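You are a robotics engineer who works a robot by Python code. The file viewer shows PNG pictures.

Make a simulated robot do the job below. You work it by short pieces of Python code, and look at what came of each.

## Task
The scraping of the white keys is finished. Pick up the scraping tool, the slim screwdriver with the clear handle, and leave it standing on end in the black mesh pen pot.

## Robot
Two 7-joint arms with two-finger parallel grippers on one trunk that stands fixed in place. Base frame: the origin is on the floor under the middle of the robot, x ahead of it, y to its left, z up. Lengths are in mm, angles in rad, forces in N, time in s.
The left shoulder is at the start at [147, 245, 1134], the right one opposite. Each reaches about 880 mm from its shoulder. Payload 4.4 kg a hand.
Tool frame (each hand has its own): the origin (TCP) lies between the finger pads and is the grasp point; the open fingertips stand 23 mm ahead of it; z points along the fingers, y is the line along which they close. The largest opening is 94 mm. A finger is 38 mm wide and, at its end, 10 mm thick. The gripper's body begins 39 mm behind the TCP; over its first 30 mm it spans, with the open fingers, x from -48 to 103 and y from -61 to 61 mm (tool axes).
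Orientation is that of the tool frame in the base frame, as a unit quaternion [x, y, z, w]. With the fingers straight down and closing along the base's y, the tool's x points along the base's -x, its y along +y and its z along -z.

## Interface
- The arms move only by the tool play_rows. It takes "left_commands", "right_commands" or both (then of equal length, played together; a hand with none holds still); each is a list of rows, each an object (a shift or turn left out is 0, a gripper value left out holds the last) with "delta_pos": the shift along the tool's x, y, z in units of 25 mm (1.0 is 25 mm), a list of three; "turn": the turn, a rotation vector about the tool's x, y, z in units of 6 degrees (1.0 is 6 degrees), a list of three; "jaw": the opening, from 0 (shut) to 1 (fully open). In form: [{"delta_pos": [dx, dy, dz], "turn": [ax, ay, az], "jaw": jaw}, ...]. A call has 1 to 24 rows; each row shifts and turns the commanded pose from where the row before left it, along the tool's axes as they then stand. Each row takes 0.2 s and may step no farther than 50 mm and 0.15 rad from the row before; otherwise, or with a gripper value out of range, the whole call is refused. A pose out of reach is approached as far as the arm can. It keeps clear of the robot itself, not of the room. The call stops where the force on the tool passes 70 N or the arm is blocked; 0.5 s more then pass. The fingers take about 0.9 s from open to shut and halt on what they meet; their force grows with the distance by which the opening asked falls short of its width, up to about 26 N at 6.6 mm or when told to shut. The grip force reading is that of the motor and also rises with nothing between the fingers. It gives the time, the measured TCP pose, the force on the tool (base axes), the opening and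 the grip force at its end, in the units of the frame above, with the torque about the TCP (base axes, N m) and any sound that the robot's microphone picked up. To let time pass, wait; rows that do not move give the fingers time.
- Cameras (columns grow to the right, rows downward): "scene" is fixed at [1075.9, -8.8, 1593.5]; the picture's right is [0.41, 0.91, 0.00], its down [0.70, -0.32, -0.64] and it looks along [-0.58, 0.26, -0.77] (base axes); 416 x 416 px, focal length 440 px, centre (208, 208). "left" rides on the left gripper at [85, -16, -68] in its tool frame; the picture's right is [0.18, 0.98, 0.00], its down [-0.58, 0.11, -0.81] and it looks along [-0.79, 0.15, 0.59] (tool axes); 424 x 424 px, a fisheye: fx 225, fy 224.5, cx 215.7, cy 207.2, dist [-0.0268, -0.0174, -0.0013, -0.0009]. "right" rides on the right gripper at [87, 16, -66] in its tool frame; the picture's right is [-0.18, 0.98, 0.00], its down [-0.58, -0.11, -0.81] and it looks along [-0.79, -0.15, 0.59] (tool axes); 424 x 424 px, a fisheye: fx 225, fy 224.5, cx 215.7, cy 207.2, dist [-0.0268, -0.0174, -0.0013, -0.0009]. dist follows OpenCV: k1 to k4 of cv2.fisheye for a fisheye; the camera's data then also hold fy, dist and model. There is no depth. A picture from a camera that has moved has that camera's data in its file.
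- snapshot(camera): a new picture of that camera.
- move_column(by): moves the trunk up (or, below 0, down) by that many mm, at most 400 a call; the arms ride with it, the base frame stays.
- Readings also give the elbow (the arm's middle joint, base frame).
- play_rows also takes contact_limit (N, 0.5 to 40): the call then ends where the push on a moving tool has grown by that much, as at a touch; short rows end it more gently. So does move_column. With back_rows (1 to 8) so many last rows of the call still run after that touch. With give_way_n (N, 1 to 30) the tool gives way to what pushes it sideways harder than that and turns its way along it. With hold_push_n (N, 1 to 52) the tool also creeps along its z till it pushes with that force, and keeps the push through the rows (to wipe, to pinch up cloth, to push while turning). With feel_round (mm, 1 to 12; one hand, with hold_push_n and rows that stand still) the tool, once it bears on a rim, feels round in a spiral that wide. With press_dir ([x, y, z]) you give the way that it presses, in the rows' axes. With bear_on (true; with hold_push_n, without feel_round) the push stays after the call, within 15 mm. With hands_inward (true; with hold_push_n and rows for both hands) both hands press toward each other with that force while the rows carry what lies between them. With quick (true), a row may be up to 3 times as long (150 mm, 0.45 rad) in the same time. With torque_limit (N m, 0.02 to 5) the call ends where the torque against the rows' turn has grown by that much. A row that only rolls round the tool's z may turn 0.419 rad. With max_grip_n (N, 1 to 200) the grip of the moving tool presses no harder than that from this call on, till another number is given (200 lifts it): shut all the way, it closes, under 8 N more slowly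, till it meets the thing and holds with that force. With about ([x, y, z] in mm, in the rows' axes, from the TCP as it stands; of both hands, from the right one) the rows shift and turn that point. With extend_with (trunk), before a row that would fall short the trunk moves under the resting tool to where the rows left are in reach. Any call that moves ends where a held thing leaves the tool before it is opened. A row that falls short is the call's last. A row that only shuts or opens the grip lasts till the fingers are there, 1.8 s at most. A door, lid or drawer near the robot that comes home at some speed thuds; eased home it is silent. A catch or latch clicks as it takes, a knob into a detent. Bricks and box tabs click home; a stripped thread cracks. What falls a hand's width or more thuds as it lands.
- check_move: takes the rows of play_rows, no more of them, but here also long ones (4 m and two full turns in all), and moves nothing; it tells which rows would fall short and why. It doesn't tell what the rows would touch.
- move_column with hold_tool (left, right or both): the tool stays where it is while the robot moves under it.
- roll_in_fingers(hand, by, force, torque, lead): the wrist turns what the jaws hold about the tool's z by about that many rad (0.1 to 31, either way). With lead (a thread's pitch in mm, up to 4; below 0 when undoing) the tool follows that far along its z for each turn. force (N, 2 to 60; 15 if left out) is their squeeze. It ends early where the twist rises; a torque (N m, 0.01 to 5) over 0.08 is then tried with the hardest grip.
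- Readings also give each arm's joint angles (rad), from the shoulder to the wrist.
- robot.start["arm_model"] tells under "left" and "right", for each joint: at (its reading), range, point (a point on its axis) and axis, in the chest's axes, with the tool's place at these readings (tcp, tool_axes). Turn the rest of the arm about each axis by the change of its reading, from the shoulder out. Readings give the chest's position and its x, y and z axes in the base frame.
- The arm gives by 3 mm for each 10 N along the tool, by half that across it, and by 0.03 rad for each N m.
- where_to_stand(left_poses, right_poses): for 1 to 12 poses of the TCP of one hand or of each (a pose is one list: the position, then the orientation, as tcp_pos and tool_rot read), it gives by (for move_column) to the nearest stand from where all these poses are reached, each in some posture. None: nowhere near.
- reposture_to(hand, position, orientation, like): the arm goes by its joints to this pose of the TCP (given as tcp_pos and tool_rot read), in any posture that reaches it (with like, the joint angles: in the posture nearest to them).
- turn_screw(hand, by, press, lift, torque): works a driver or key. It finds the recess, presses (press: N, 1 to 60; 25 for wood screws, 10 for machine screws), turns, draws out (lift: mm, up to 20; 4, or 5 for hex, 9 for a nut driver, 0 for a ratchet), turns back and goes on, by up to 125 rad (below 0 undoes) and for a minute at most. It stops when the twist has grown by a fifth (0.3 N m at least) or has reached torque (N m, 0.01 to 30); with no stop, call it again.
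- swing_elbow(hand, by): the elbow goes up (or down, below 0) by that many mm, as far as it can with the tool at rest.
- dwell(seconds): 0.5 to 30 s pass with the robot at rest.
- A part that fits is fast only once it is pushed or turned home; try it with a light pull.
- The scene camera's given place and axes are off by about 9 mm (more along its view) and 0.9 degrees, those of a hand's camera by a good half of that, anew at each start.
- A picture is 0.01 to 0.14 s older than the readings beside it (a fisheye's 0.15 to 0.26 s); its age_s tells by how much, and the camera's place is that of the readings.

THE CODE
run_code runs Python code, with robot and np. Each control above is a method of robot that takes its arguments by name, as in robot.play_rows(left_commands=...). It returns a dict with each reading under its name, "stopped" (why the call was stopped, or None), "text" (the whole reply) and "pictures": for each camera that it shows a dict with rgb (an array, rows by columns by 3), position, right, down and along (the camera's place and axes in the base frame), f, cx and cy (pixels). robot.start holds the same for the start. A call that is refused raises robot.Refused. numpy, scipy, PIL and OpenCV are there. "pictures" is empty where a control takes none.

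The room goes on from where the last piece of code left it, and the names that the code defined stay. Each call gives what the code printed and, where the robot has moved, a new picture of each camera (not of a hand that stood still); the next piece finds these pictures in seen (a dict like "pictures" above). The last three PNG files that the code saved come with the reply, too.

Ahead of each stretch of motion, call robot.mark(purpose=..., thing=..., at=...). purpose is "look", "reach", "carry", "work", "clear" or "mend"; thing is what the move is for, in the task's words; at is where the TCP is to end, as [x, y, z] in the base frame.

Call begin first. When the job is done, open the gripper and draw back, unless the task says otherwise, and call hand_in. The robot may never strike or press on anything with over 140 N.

Request:
begin()

```text
The code runs in /workdir/runs/start0.
clock: 0.0
left_tcp_pos: [468.2, 431.1, 1108.5]
left_tool_rot: [0.0, 1.0, -0.001, 0.0]
left_force: [-0.6, 1.1, 0.4]
left_ft_torque: [0.02, 0.0, -0.03]
left_opening: 94.0
left_grasp_force: 0.0
left_joint angles: [0.159, 1.613, 0.623, 2.164, 1.826, -1.885, 0.693]
left_elbow: [196.1, 616.3, 1155.1]
right_tcp_pos: [457.3, -34.8, 1103.0]
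right_tool_rot: [0.0, 1.0, 0.0, 0.0]
right_force: [0.4, 0.2, 1.3]
right_ft_torque: [0.01, -0.01, 0.02]
right_opening: 94.2
right_grasp_force: 0.1
right_joint angles: [1.794, 0.792, -0.878, 2.253, 1.805, -1.862, 1.88]
right_elbow: [528.9, -357.5, 1159.0]
trunk travel left (down, up): [-150.0, 238.0]
chest position: [124.9, -0.4, 1143.3]
chest axes: [[0.931, 0.0, -0.365], [0.0, 1.0, 0.0], [0.365, 0.0, 0.931]]
at 0 s; pictures: scene, right, left
```

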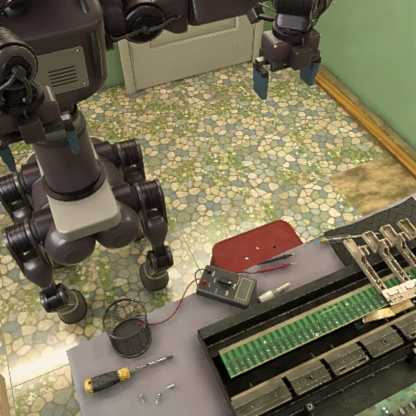

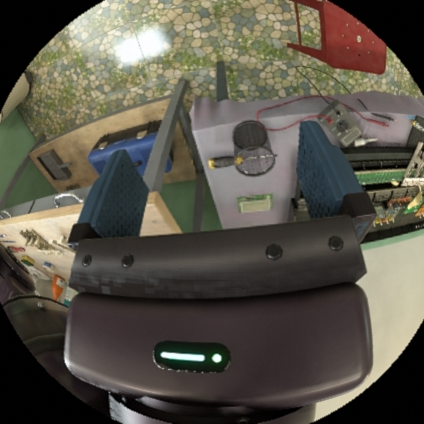

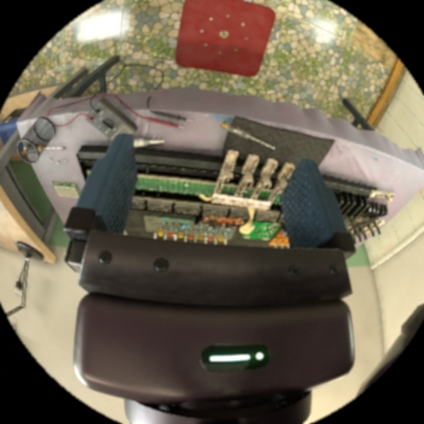

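```python
from PIL import Image
import cv2
print(robot.start.keys())
P=robot.start['pictures']
for k,v in P.items():
    print(k,{a:b for a,b in v.items() if a!='rgb'})
    Image.fromarray(v['rgb']).resize((1272,1272),Image.LANCZOS).save(f'{k}0.png')
print(robot.start['arm_model'])
```

```text
dict_keys(['stopped', 'text', 'clock', 'left_tcp_pos', 'left_tool_rot', 'left_force', 'left_ft_torque', 'left_opening', 'left_grasp_force', 'left_joint angles', 'left_elbow', 'right_tcp_pos', 'right_tool_rot', 'right_force', 'right_ft_torque', 'right_opening', 'right_grasp_force', 'right_joint angles', 'right_elbow', 'trunk travel left (down, up)', 'chest position', 'chest axes', 'pictures', 'arm_model'])
scene {'position': array([1075.9,   -8.8, 1593.5]), 'right': array([0.4119, 0.9112, 0.    ]), 'down': array([ 0.7015, -0.3171, -0.6382]), 'along': array([-0.5816,  0.2629, -0.7698]), 'f': 439.5, 'cx': 208.0, 'cy': 208.0, 'age_s': 0.083}
right {'position': array([ 369.4,  -18.9, 1166.8]), 'right': array([ 1.838e-01,  9.830e-01, -8.000e-04]), 'down': array([ 0.5825, -0.1082,  0.8056]), 'along': array([ 0.7918, -0.1486, -0.5924]), 'f': 225.0, 'cx': 215.7, 'cy': 207.2, 'fy': 224.5, 'dist': array([-0.0268, -0.0174, -0.0013, -0.0009]), 'model': 'fisheye', 'age_s': 0.239}
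left {'position': array([ 380.9,  415.3, 1176.5]), 'right': array([-1.840e-01,  9.829e-01,  5.000e-04]), 'down': array([0.58  , 0.1082, 0.8074]), 'along': array([ 0.7936,  0.1489, -0.59  ]), 'f': 225.0, 'cx': 215.7, 'cy': 207.2, 'fy': 224.5, 'dist': array([-0.0268, -0.0174, -0.0013, -0.0009]), 'model': 'fisheye', 'age_s': 0.227}
{'left': {'at': [0.15882, 1.61234, 0.62291, 2.16368, 1.82614, -1.88478, 0.69307], 'range': [[-1.15192, 2.96706], [-0.40143, 2.56563], [-2.56563, 2.56563], [0.03491, 2.51327], [-2.86234, 2.86234], [-2.00713, 2.00713], [-3.00197, 3.00197]], 'point': [[20.0, 170.8, 0.0], [23.5, 244.7, 0.3], [28.0, 356.8, 5.3], [61.2, 616.5, 39.1], [137.7, 574.5, 114.0], [271.3, 431.7, 244.3], [291.4, 431.7, 193.1]], 'axis': [[0.0, -0.9553, -0.2955], [0.9874, -0.0467, 0.1511], [-0.0404, -0.9982, -0.0446], [0.7002, 0.0036, -0.7139], [-0.5685, 0.6076, -0.5546], [-0.5947, -0.7693, -0.2333], [-0.3651, -0.0001, 0.931]], 'slides': [False, False, False, False, False, False, False], 'tcp': [330.5, 431.7, 93.5], 'tool_axes': [[-0.931, -0.0001, -0.3651], [-0.0002, 1.0, 0.0001], [0.3651, 0.0001, -0.931]]}, 'right': {'at': [1.79437, 0.79325, -0.87755, 2.25252, 1.8038, -1.86174, 1.8792], 'range': [[-1.15192, 2.96706], [-0.40143, 2.56563], [-2.56563, 2.56563], [0.03491, 2.51327], [-2.86234, 2.86234], [-2.00713, 2.00713], [-3.00197, 3.00197]], 'point': [[20.0, -170.8, 0.0], [41.3, -236.9, 25.5], [137.8, -281.2, 62.2], [369.6, -357.5, 162.7], [353.5, -249.2, 198.0], [265.3, -34.7, 235.8], [285.3, -34.7, 184.6]], 'axis': [[0.0, -0.9553, 0.2955], [0.2217, -0.2882, -0.9316], [0.8589, -0.3946, 0.3265], [-0.4656, -0.336, 0.8187], [-0.3755, 0.9127, 0.161], [0.8872, 0.3038, 0.3472], [0.3644, -0.0001, -0.9312]], 'slides': [False, False, False, False, False, False, False], 'tcp': [324.3, -34.7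, 85.0], 'tool_axes': [[-0.9312, -0.0003, -0.3644], [-0.0002, 1.0, -0.0002], [0.3644, -0.0001, -0.9312]]}}
at 0 s; pictures: scene0.png, right0.png, left0.png
```

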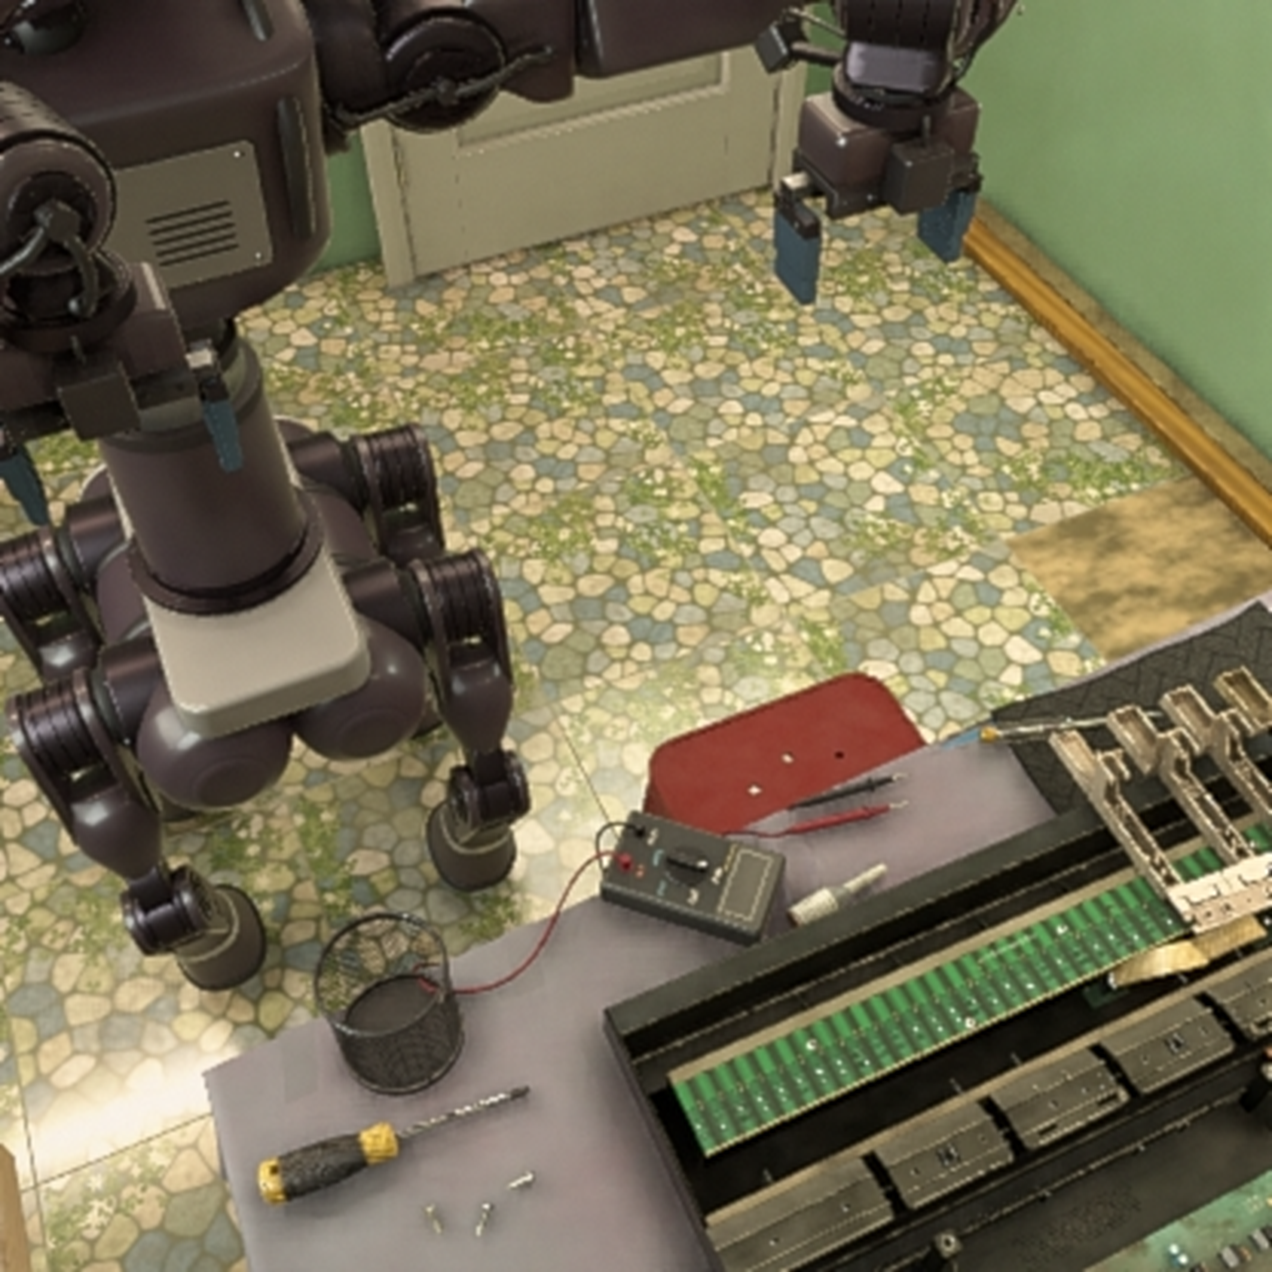

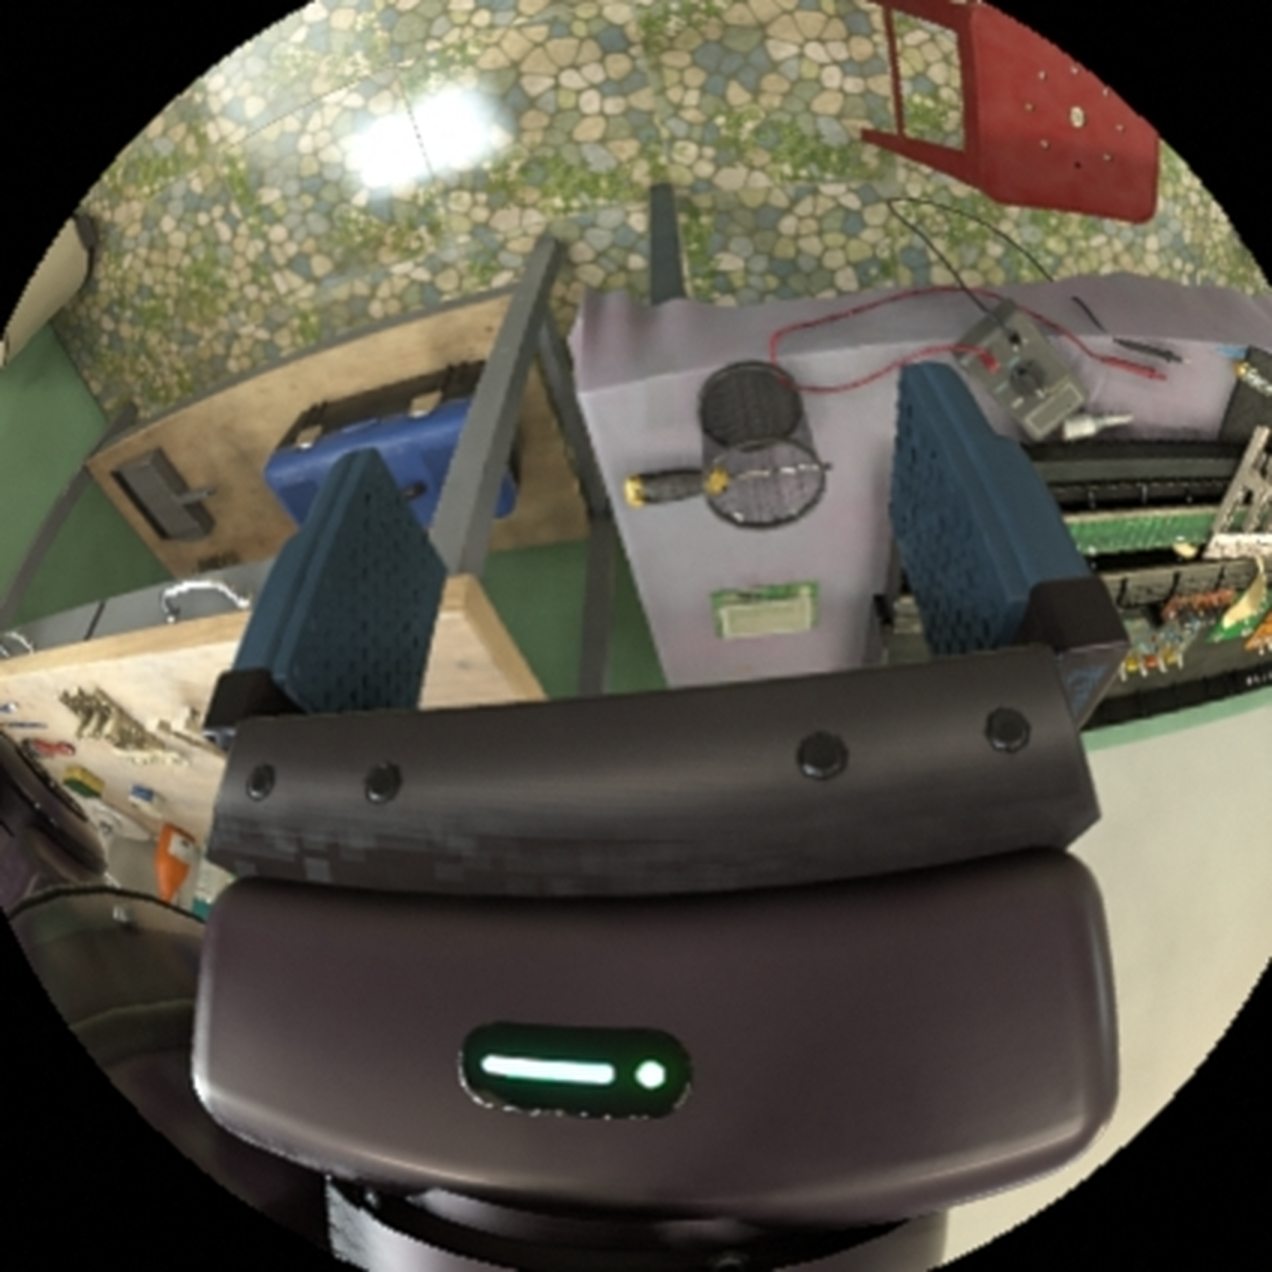

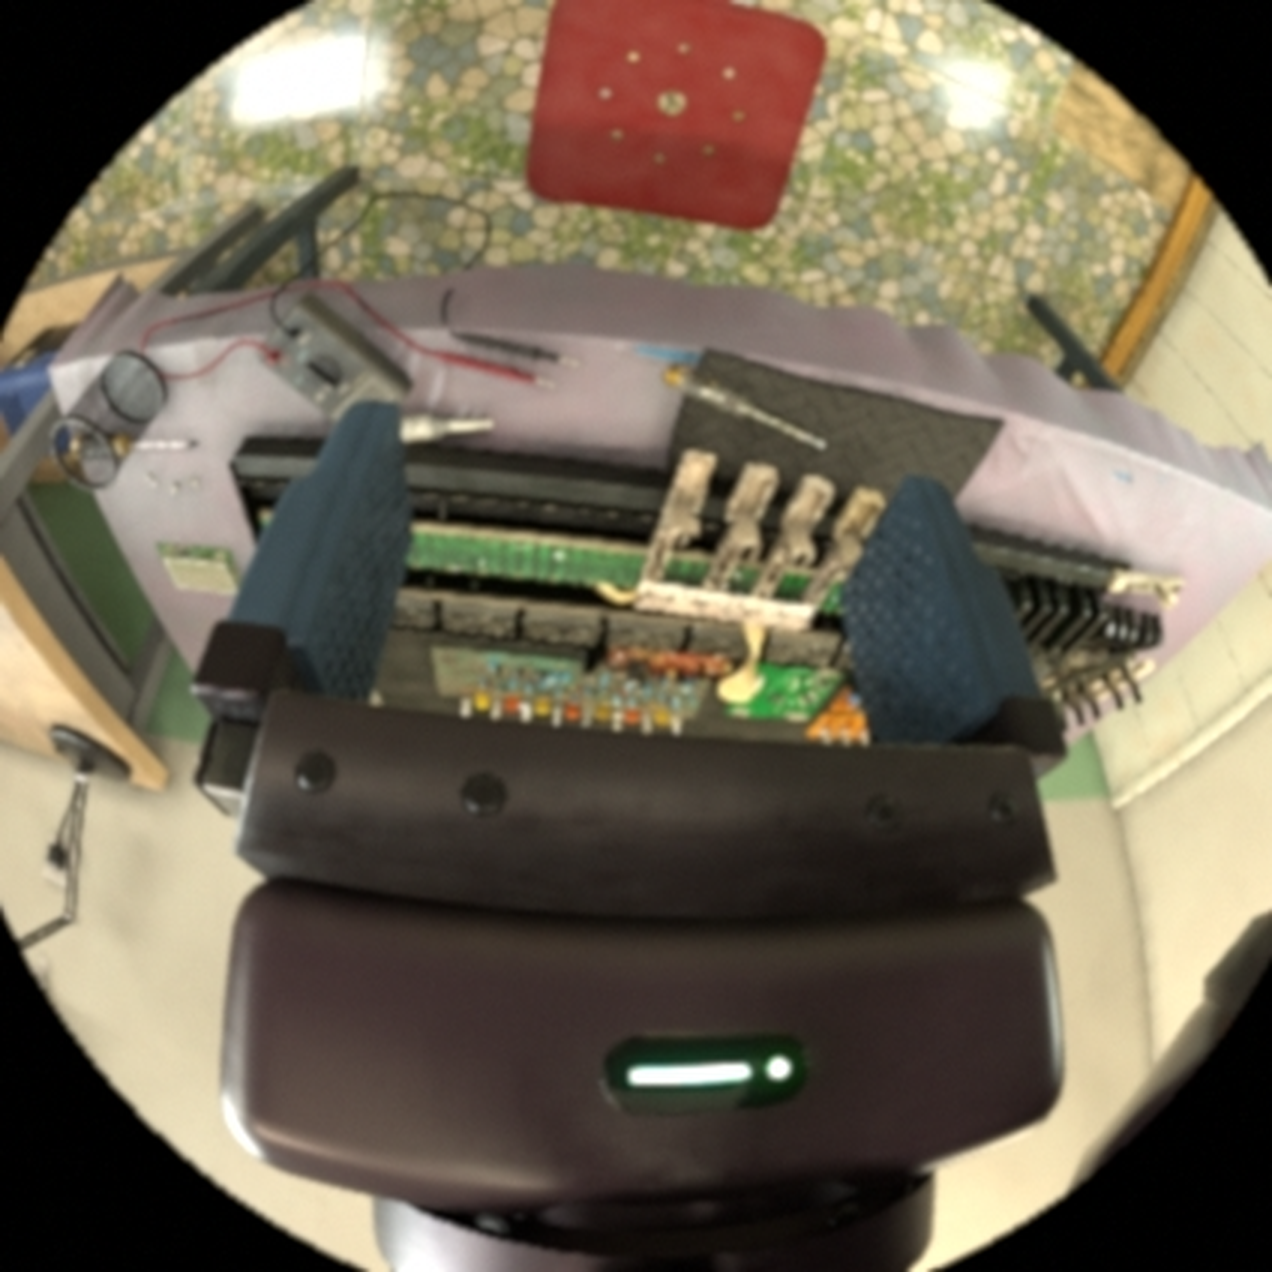

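```python
from scipy.spatial.transform import Rotation as R, Slerp
def ray(c,u,v):
    if c.get('model')=='fisheye':
        K=np.array([[c['f'],0,c['cx']],[0,c['fy'],c['cy']],[0,0,1.]])
        x=(u-c['cx'])/c['f']; y=(v-c['cy'])/c['fy']
        td=np.hypot(x,y); k=c['dist']; t=td
        for _ in range(30):
            g=t*(1+k[0]*t**2+k[1]*t**4+k[2]*t**6+k[3]*t**8)-td
            dg=1+3*k[0]*t**2+5*k[1]*t**4+7*k[2]*t**6+9*k[3]*t**8
            t-=g/dg
        s=np.sin(t)/max(td,1e-9)
        d=np.array([x*s,y*s,np.cos(t)])
    else:
        d=np.array([(u-c['cx'])/c['f'],(v-c['cy'])/c['f'],1.])
    d=d[0]*np.array(c['right'])+d[1]*np.array(c['down'])+d[2]*np.array(c['along'])
    return np.array(c['position'],float),d/np.linalg.norm(d)
def proj(c,p):
    q=np.array(p,float)-c['position']
    x,y,z=q@c['right'],q@c['down'],q@c['along']
    if c.get('model')=='fisheye':
        r=np.hypot(x,y); t=np.arctan2(r,z);k=c['dist']
        td=t*(1+k[0]*t**2+k[1]*t**4+k[2]*t**6+k[3]*t**8)
        return np.array([c['cx']+c['f']*td*x/r,c['cy']+c['fy']*td*y/r])
    return np.array([c['cx']+c['f']*x/z,c['cy']+c['f']*y/z])
def tri(*rs):
    A=np.zeros((3,3));b=np.zeros(3)
    for o,d in rs:
        M=np.eye(3)-np.outer(d,d);A+=M;b+=M@o
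    p=np.linalg.solve(A,b)
    return p,[round(float(np.linalg.norm(np.cross(p-o,d))),1) for o,d in rs]
def onz(c,u,v,z):
    o,d=ray(c,u,v);return o+d*(z-o[2])/d[2]
def crop(c,u0,v0,u1,v1,name,s=None):
    im=Image.fromarray(c['rgb']).crop((u0,v0,u1,v1))
    s=s or int(1200/max(u1-u0,v1-v0))
    im.resize(((u1-u0)*s,(v1-v0)*s),Image.BICUBIC).save(name);print(name,'origin',u0,v0,'scale',s)
np.set_printoptions(precision=1,suppress=True)
crop(P['scene'],296,190,416,310,'a.png')
crop(P['left'],200,95,320,215,'b.png')
crop(P['right'],190,100,310,220,'c.png')
```

```text
a.png origin 296 190 scale 10
b.png origin 200 95 scale 10
c.png origin 190 100 scale 10
at 0 s; pictures: a.png, b.png, c.png
```

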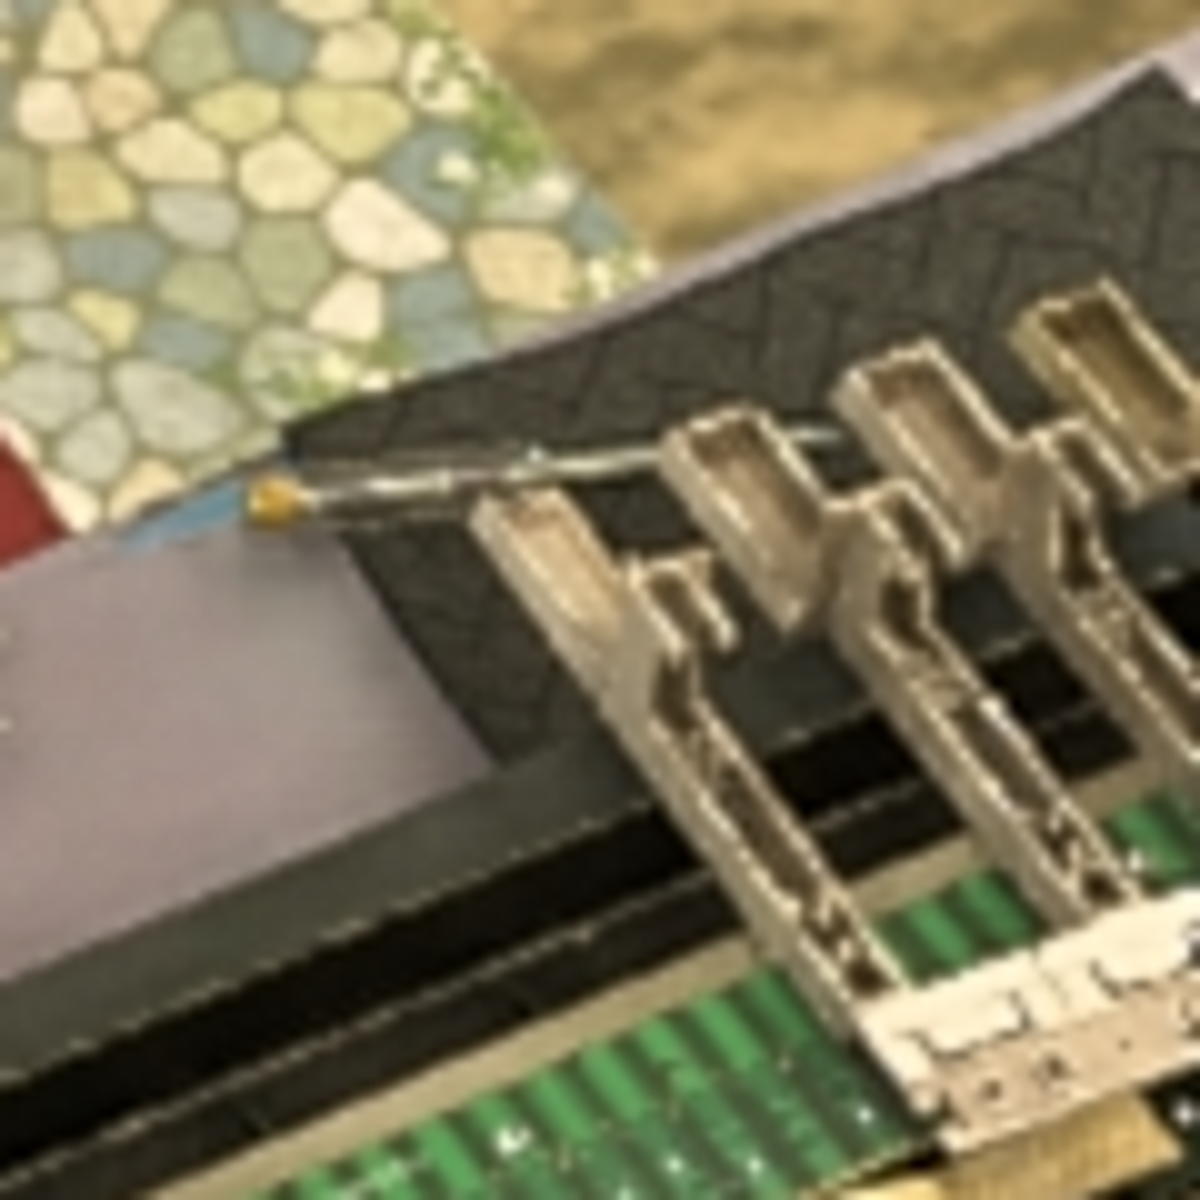

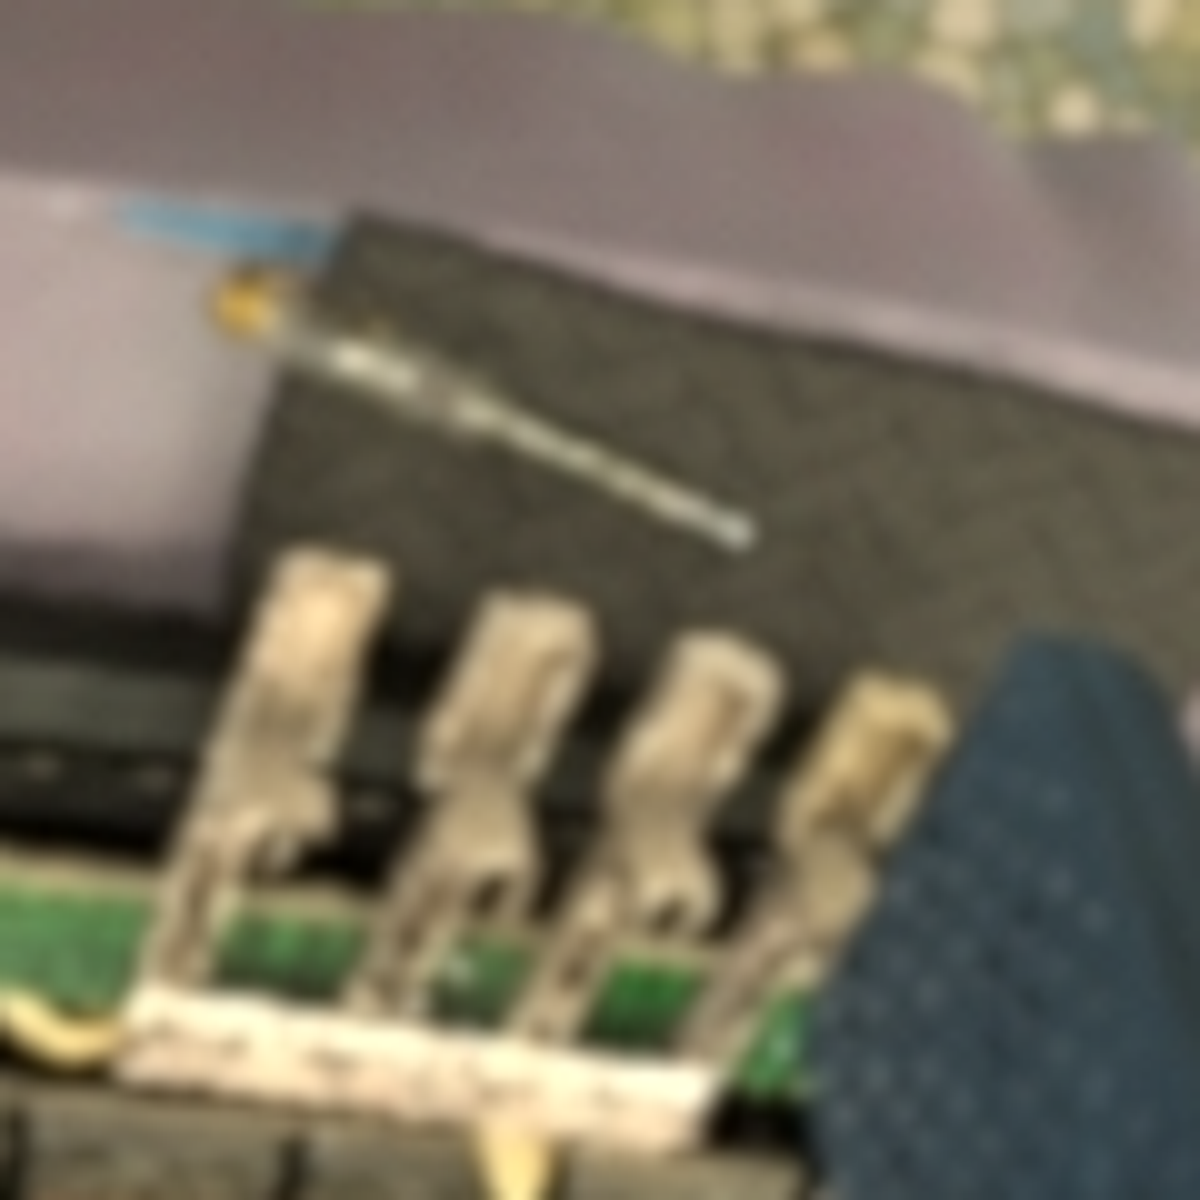

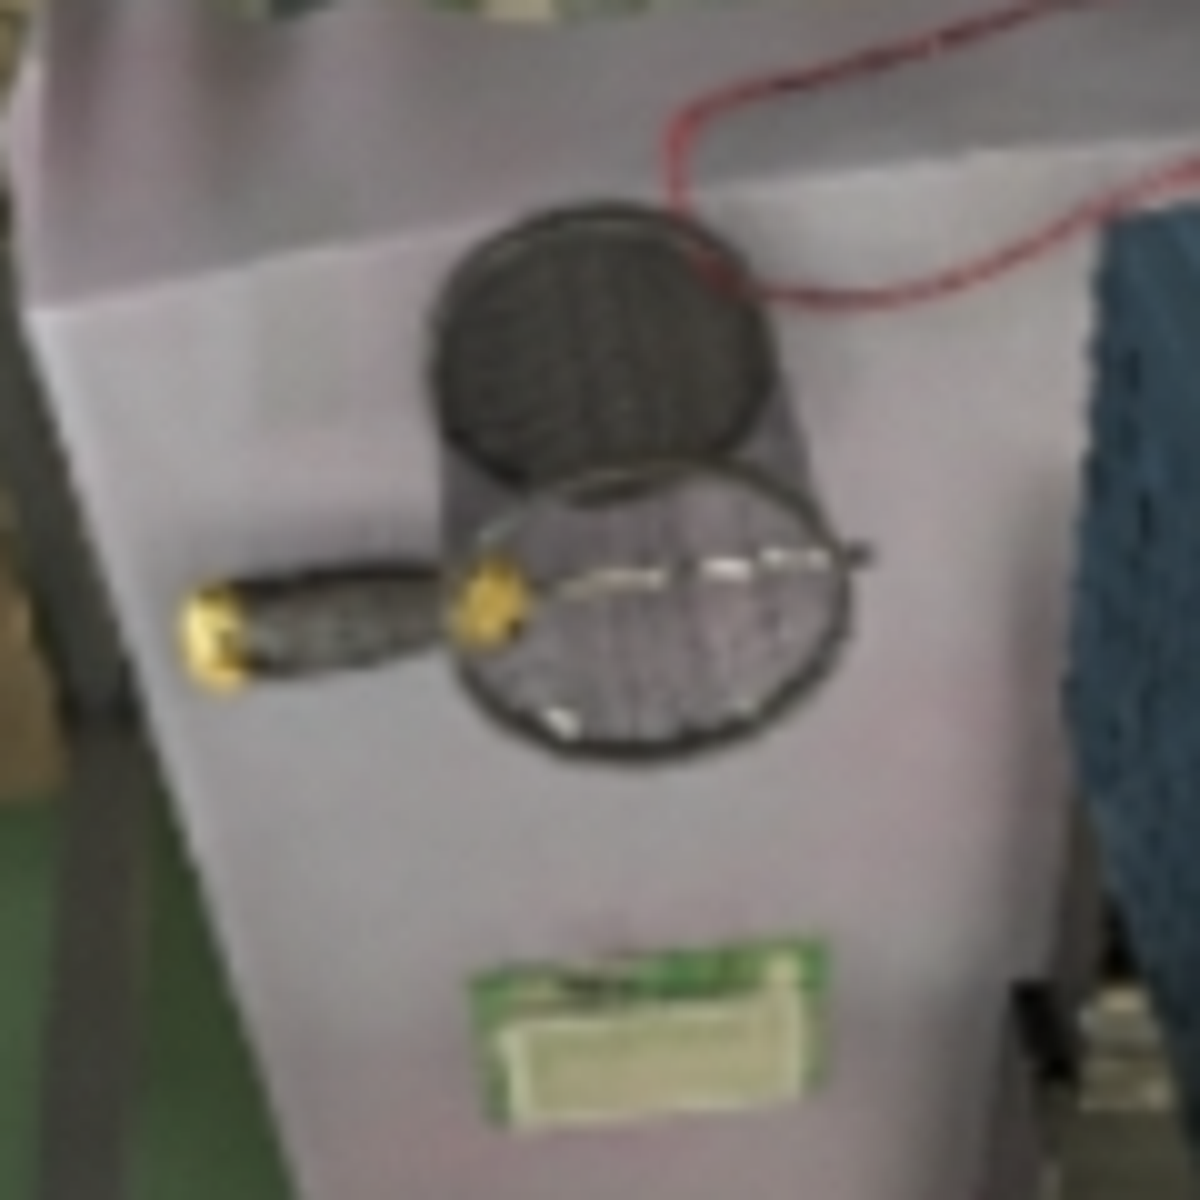

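```python
S,L,Rr=P['scene'],P['left'],P['right']
def A(x,y):return ray(S,296+x/10,190+y/10)
def B(x,y):return ray(L,200+x/10,95+y/10)
def C(x,y):return ray(Rr,190+x/10,100+y/10)
def s3(x,y):return ray(S,x*416/1272,y*416/1272)
def l3(x,y):return ray(L,x/3,y/3)
def r3(x,y):return ray(Rr,x/3,y/3)
print('cap',tri(A(275,502),B(245,305)), tri(A(275,502),B(245,305),r3(1241,370)))
print('tip',tri(A(850,433),B(752,537)))
print('handle end',tri(A(545,468),B(480,415)))
print('mat corner',tri(A(283,428),B(355,210)))
print('mat corner2',tri(A(1155,62),l3(1003,420)))
print('key1 end',tri(A(515,500),B(335,560)))
print('key2 end',tri(A(710,422),B(535,600)))
print('key3 end',tri(A(885,360),B(730,645)))
print('key4 end',tri(A(1060,300),B(900,690)))
print('yellow sd end',tri(s3(272,1182),C(212,637)))
print('yellow sd neck',tri(s3(380,1142),C(490,603),l3(122,445)))
print('yellow sd tip',tri(s3(527,1091),C(870,553),l3(197,443)))
print('pot bottom',tri(s3(402,1035),C(603,352),l3(134,386)))
print('pot top',tri(s3(383,978),C(648,610),l3(87,452)))
print('table corner',tri(s3(205,1073),C(28,315)))
print('red probe tip',tri(s3(888,808),r3(1165,377),l3(535,381)))
print('dial',tri(s3(687,862),r3(1025,380),l3(322,372)))
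print('case corner',tri(s3(607,1015),l3(235,462)))
```

```text
cap (array([643.7, 483.3, 756.8]), [1.1, 1.1]) (array([640.2, 485.3, 755.1]), [2.6, 4.4, 5.8])
tip (array([682.4, 618.1, 756.4]), [0.6, 0.6])
handle end (array([662.2, 543.5, 758.4]), [0.7, 0.7])
mat corner (array([620.6, 503.4, 746. ]), [0.9, 0.9])
mat corner2 (array([616.6, 767.4, 749. ]), [1.3, 1.3])
key1 end (array([683.7, 511.2, 792.6]), [0.8, 0.8])
key2 end (array([685.1, 559.7, 795. ]), [1.6, 1.6])
key3 end (array([687.3, 607.8, 795.1]), [1.0, 1.0])
key4 end (array([690.5, 654.3, 795.9]), [1.6, 1.6])
yellow sd end (array([ 742. , -100.7,  751.6]), [0.3, 0.3])
yellow sd neck (array([747.6, -32. , 754.4]), [1.9, 5.6, 5.7])
yellow sd tip (array([751.4,  63.9, 746.7]), [2.6, 5.9, 5.5])
pot bottom (array([682.6,   2.3, 744.6]), [2.3, 6.2, 6.3])
pot top (array([684.8,   2.1, 832.5]), [2.5, 5.9, 6.5])
table corner (array([ 648.9, -125.2,  734.1]), [0.1, 0.1])
red probe tip (array([663.1, 384.3, 749.2]), [3.1, 6.4, 5.8])
dial (array([655.6, 220.9, 768.9]), [0.8, 4.6, 5.1])
case corner (array([743.9, 125.1, 785.1]), [3.7, 3.7])
at 0 s; pictures: none, as the robot has not moved
```

```python
crop(S,235,0,345,110,'a.png')
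crop(S,85,280,185,380,'b.png')
crop(L,0,100,80,180,'c.png')
print('hook1',tri(A(670,570),B(285,800)))
print('hook2',tri(A(870,500),B(490,860)))
print('hook3',tri(A(1055,435),B(670,890)))
print('bar L',tri(A(870,1030),B(140,990)))
print('key1 corners',tri(A(472,512),B(285,550)),tri(A(555,490),B(385,570)))
for z in (780,785,790): print(z,onz(S,296+0/10,190+975/10,z),onz(S,296+49,190+76.5,z))
```

```text
a.png origin 235 0 scale 10
b.png origin 85 280 scale 12
c.png origin 0 100 scale 15
hook1 (array([728.1, 509. , 825.1]), [0.6, 0.6])
hook2 (array([732.8, 557.1, 829.6]), [1.6, 1.6])
hook3 (array([735.2, 603.5, 829.1]), [0.4, 0.4])
bar L (array([826.3, 493.1, 802.2]), [1.6, 1.6])
key1 corners (array([682.7, 499.9, 793.1]), [0.6, 0.6]) (array([684.6, 522.4, 791.6]), [1.5, 1.5])
780 [733.8 347.7 780. ] [733.4 471.6 780. ]
785 [735.9 345.6 785. ] [735.5 468.6 785. ]
790 [738.  343.4 790. ] [737.6 465.7 790. ]
at 0 s; pictures: a.png, b.png, c.png
```

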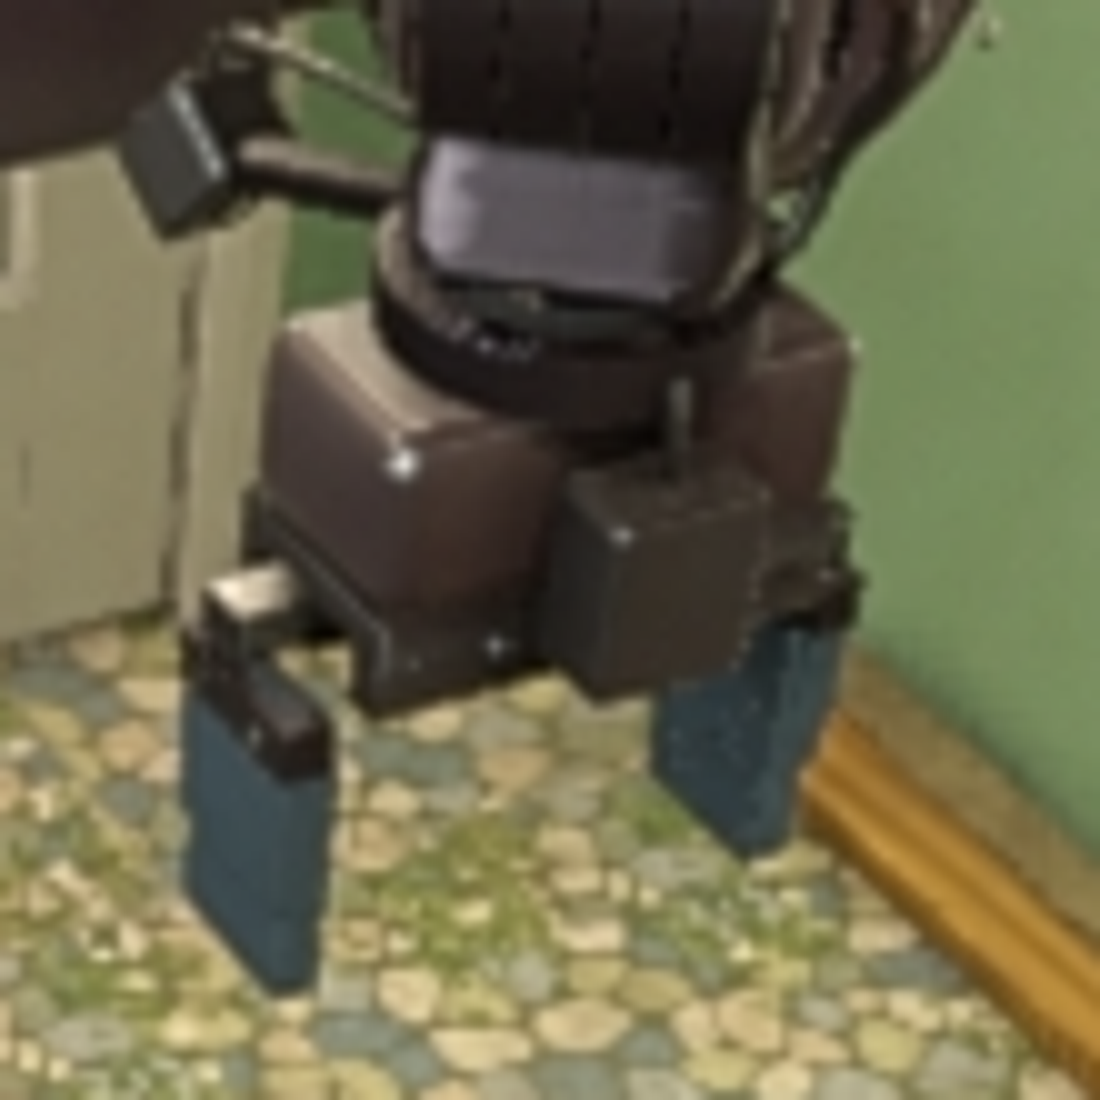

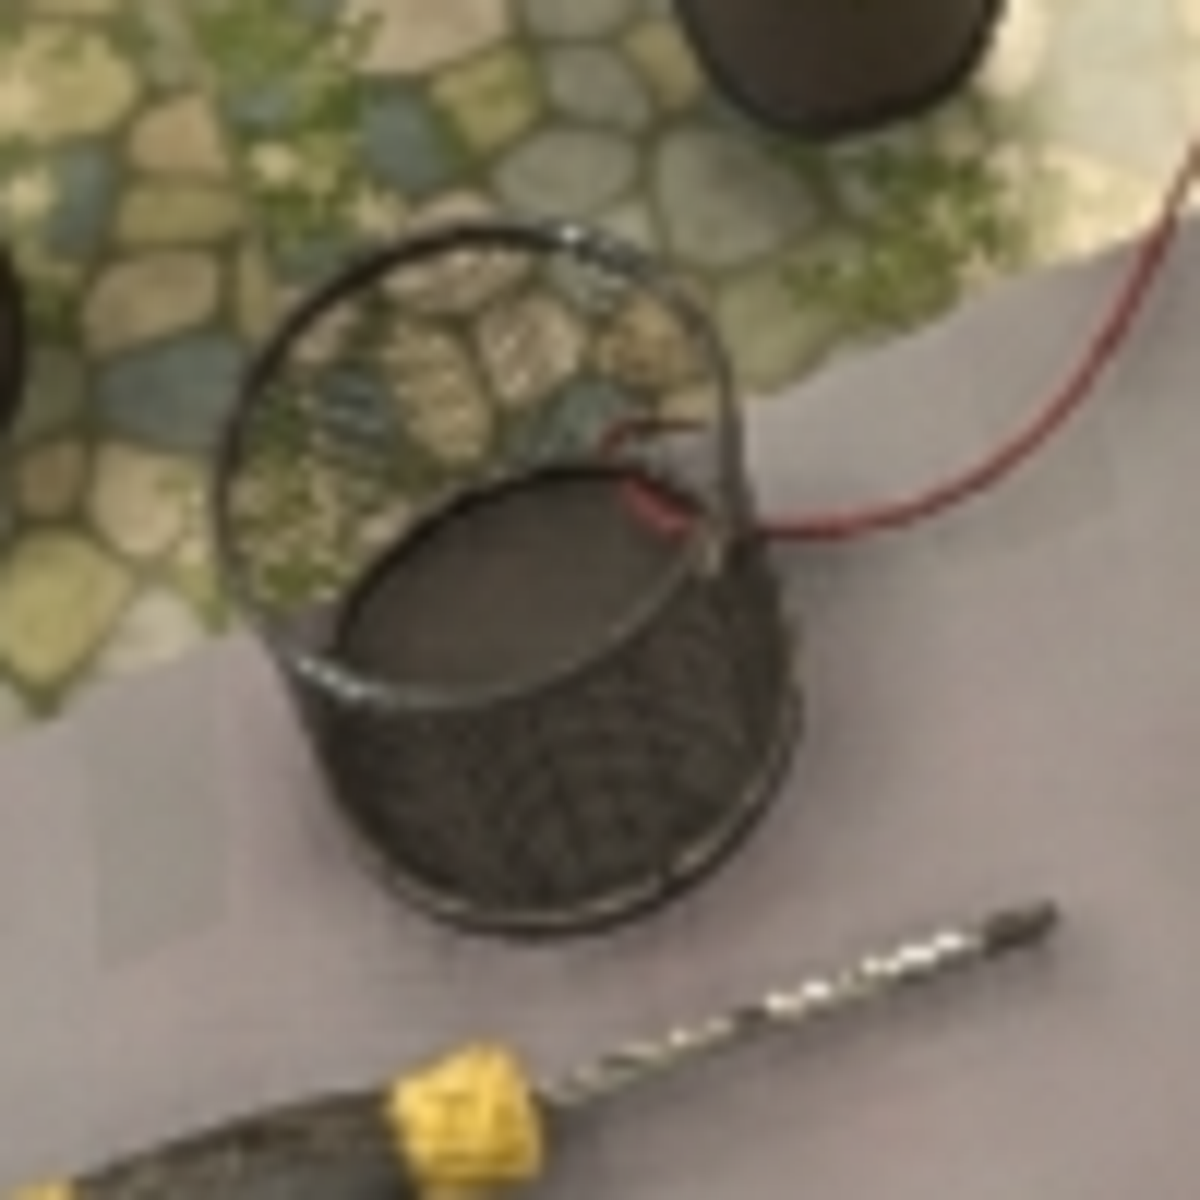

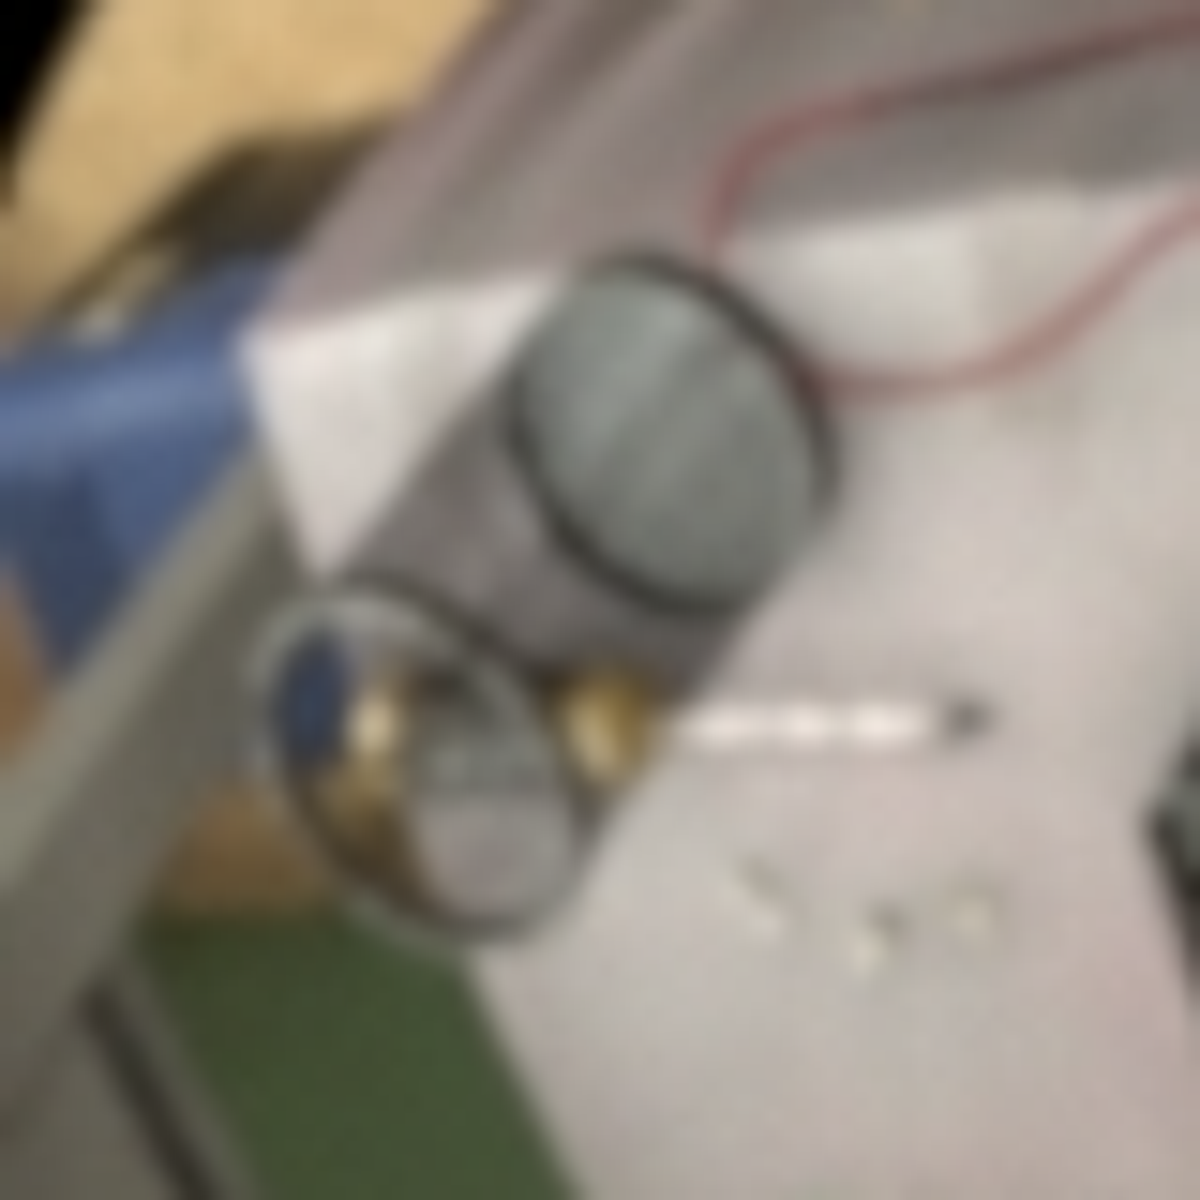

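```python
state=dict(robot.start)
def pose(h='left',st=None):
    st=st or state
    return np.array(st[h+'_tcp_pos'],float),R.from_quat(st[h+'_tool_rot'])
def rows_from(p0,r0,poses,jaws=None):
    out=[];p,r=p0,r0
    for i,(q,s) in enumerate(poses):
        d={'delta_pos':(r.inv().apply(q-p)/25).tolist(),'turn':((r.inv()*s).as_rotvec()/np.radians(6)).tolist()}
        if jaws is not None and jaws[i] is not None:d['jaw']=float(jaws[i])
        out.append(d);p,r=q,s
    return out
def ease(n,a=0.3):
    t=(np.arange(n)+.5)/n
    v=np.minimum(1,np.minimum(t,1-t)/a); v=np.sin(v*np.pi/2)
    return np.cumsum(v)/v.sum()
def bez(pts,s):
    pts=[np.array(p,float) for p in pts]
    while len(pts)>1: pts=[a+(b-a)*s for a,b in zip(pts,pts[1:])]
    return pts[0]
def maxstep(rows):
    return max(np.linalg.norm(r['delta_pos'])*25 for r in rows),max(np.linalg.norm(r['turn'])*np.radians(6) for r in rows)
Z=np.array([0,0,1.])
def Rgrasp(a,th,roll=0):
    a=np.array(a,float);a/=np.linalg.norm(a);th=np.radians(th)
    z=-np.cos(th)*Z+np.sin(th)*a; x=-np.cos(th)*a-np.sin(th)*Z
    r=R.from_matrix(np.c_[x,np.cross(z,x),z])
    return R.from_rotvec(a*np.radians(roll))*r
def Rplace(yaw,pitch):
    h=np.array([np.cos(np.radians(yaw)),np.sin(np.radians(yaw)),0]);p=np.radians(pitch)
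    z=np.cos(p)*h-np.sin(p)*Z; x=np.cos(p)*Z+np.sin(p)*h
    return R.from_matrix(np.c_[x,np.cross(z,x),z])
p0,r0=pose()
a=np.array([.276,.961,0])
Rg=Rgrasp(a,5)
for yaw in (-30,-50,-70,-90):
    ps=[(np.array([645,500,870.]),Rg),(np.array([648,500,770.]),Rg),(np.array([640,490,900.]),Rg),(np.array([680,15,1000.]),Rplace(yaw,20)),(np.array([680,5,870.]),Rplace(yaw,22))]
    r=robot.check_move(left_commands=rows_from(p0,r0,ps))
    print(yaw,r['text'])
```

```text
-30 every row is in reach
-50 every row is in reach
-70 every row is in reach
-90 every row is in reach
at 0 s; pictures: scene
```

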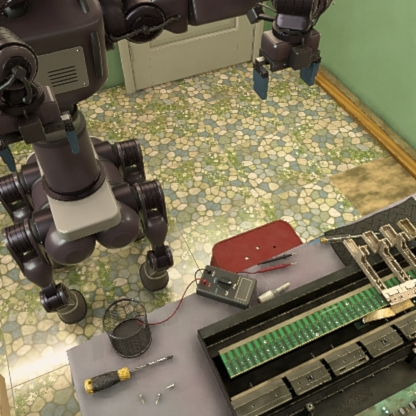

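```python
def play(rows,**k):
    global state
    r=robot.play_rows(left_commands=rows,**k); state=r; print(r['text']); return r
p0,r0=pose()
tgt=np.array([646,498,850.])
ss=ease(16)
sl=Slerp([0,1],R.concatenate([r0,Rg]))
ps=[(bez([p0,[635,495,1000],tgt],s),sl(min(1,s))) for s in ss]
rows=rows_from(p0,r0,ps,[1-(1-0.32)*min(1,s*1.2) for s in ss])
print(maxstep(rows))
robot.mark(purpose='reach',thing='slim screwdriver with the clear handle',at=[648,500,770])
r=play(rows)
```

```text
(np.float64(29.226541260557532), np.float64(0.10316539872628035))
clock: 3.8
left_tcp_pos: [644.0, 498.6, 849.1]
left_tool_rot: [-0.601, 0.798, 0.029, 0.036]
left_force: [-0.7, 0.0, -0.5]
left_ft_torque: [-0.01, 0.04, -0.03]
left_opening: 31.0
left_grasp_force: 0.0
left_joint angles: [-0.944, 2.505, 0.531, 1.452, 2.175, -0.714, 1.497]
left_elbow: [396.5, 488.9, 1255.7]
right_tcp_pos: [457.5, -35.0, 1102.9]
right_tool_rot: [0.0, 1.0, 0.0, 0.0]
right_force: [0.6, -0.5, 0.0]
right_ft_torque: [0.0, -0.01, 0.01]
right_opening: 94.2
right_grasp_force: 0.1
right_joint angles: [1.798, 0.794, -0.876, 2.253, 1.806, -1.862, 1.881]
right_elbow: [528.6, -356.8, 1157.9]
left joints allow a turn about the tool's z of: [4.538, -1.571]
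trunk travel left (down, up): [-150.0, 238.0]
chest position: [126.1, -1.1, 1142.1]
chest axes: [[0.93, 0.0001, -0.3676], [0.0, 1.0, 0.0003], [0.3676, -0.0002, 0.93]]
at 4 s; pictures: scene, left
```

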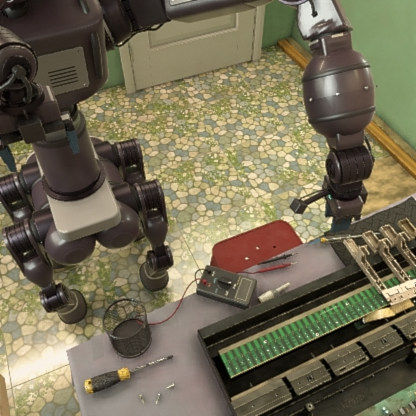

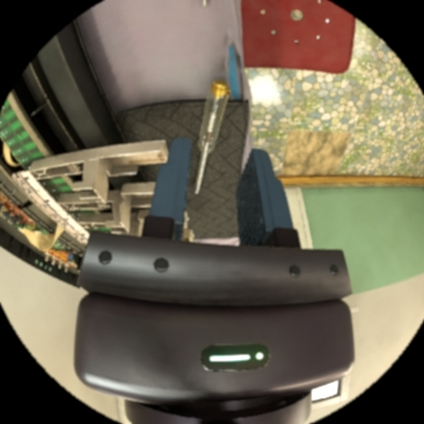

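```python
L1=robot.snapshot(camera='left')['pictures']['left']; S1=robot.snapshot(camera='scene')['pictures']['scene']; st1=state
print({a:b for a,b in L1.items() if a!='rgb'})
crop(L1,150,65,300,215,'a.png')
crop(S1,280,160,400,280,'b.png')
crop(L1,0,0,424,424,'c.png',3)
for n,p in dict(cap=[643.7,483.3,756.8],tip=[682.4,618.1,756.4],mc=[620.6,503.4,746],k1a=[682.7,499.9,793.1],k1b=[684.6,522.4,791.6]).items():
    print(n,(proj(L1,p)-[150,65])*8)
```

```text
{'position': array([633.2, 406.4, 909.4]), 'right': array([-1. ,  0.1, -0. ]), 'down': array([0. , 0.5, 0.9]), 'along': array([ 0.1,  0.9, -0.5]), 'f': 225.0, 'cx': 215.7, 'cy': 207.2, 'fy': 224.5, 'dist': array([-0., -0., -0., -0.]), 'model': 'fisheye', 'age_s': 0.215}
a.png origin 150 65 scale 8
b.png origin 280 160 scale 10
c.png origin 0 0 scale 3
cap [513.2 149.5]
tip [ 345.9 1006.2]
mc [760.2 257. ]
k1a [ 71.6 563.5]
k1b [120.4 730.5]
at 4 s; pictures: a.png, b.png, c.png
```

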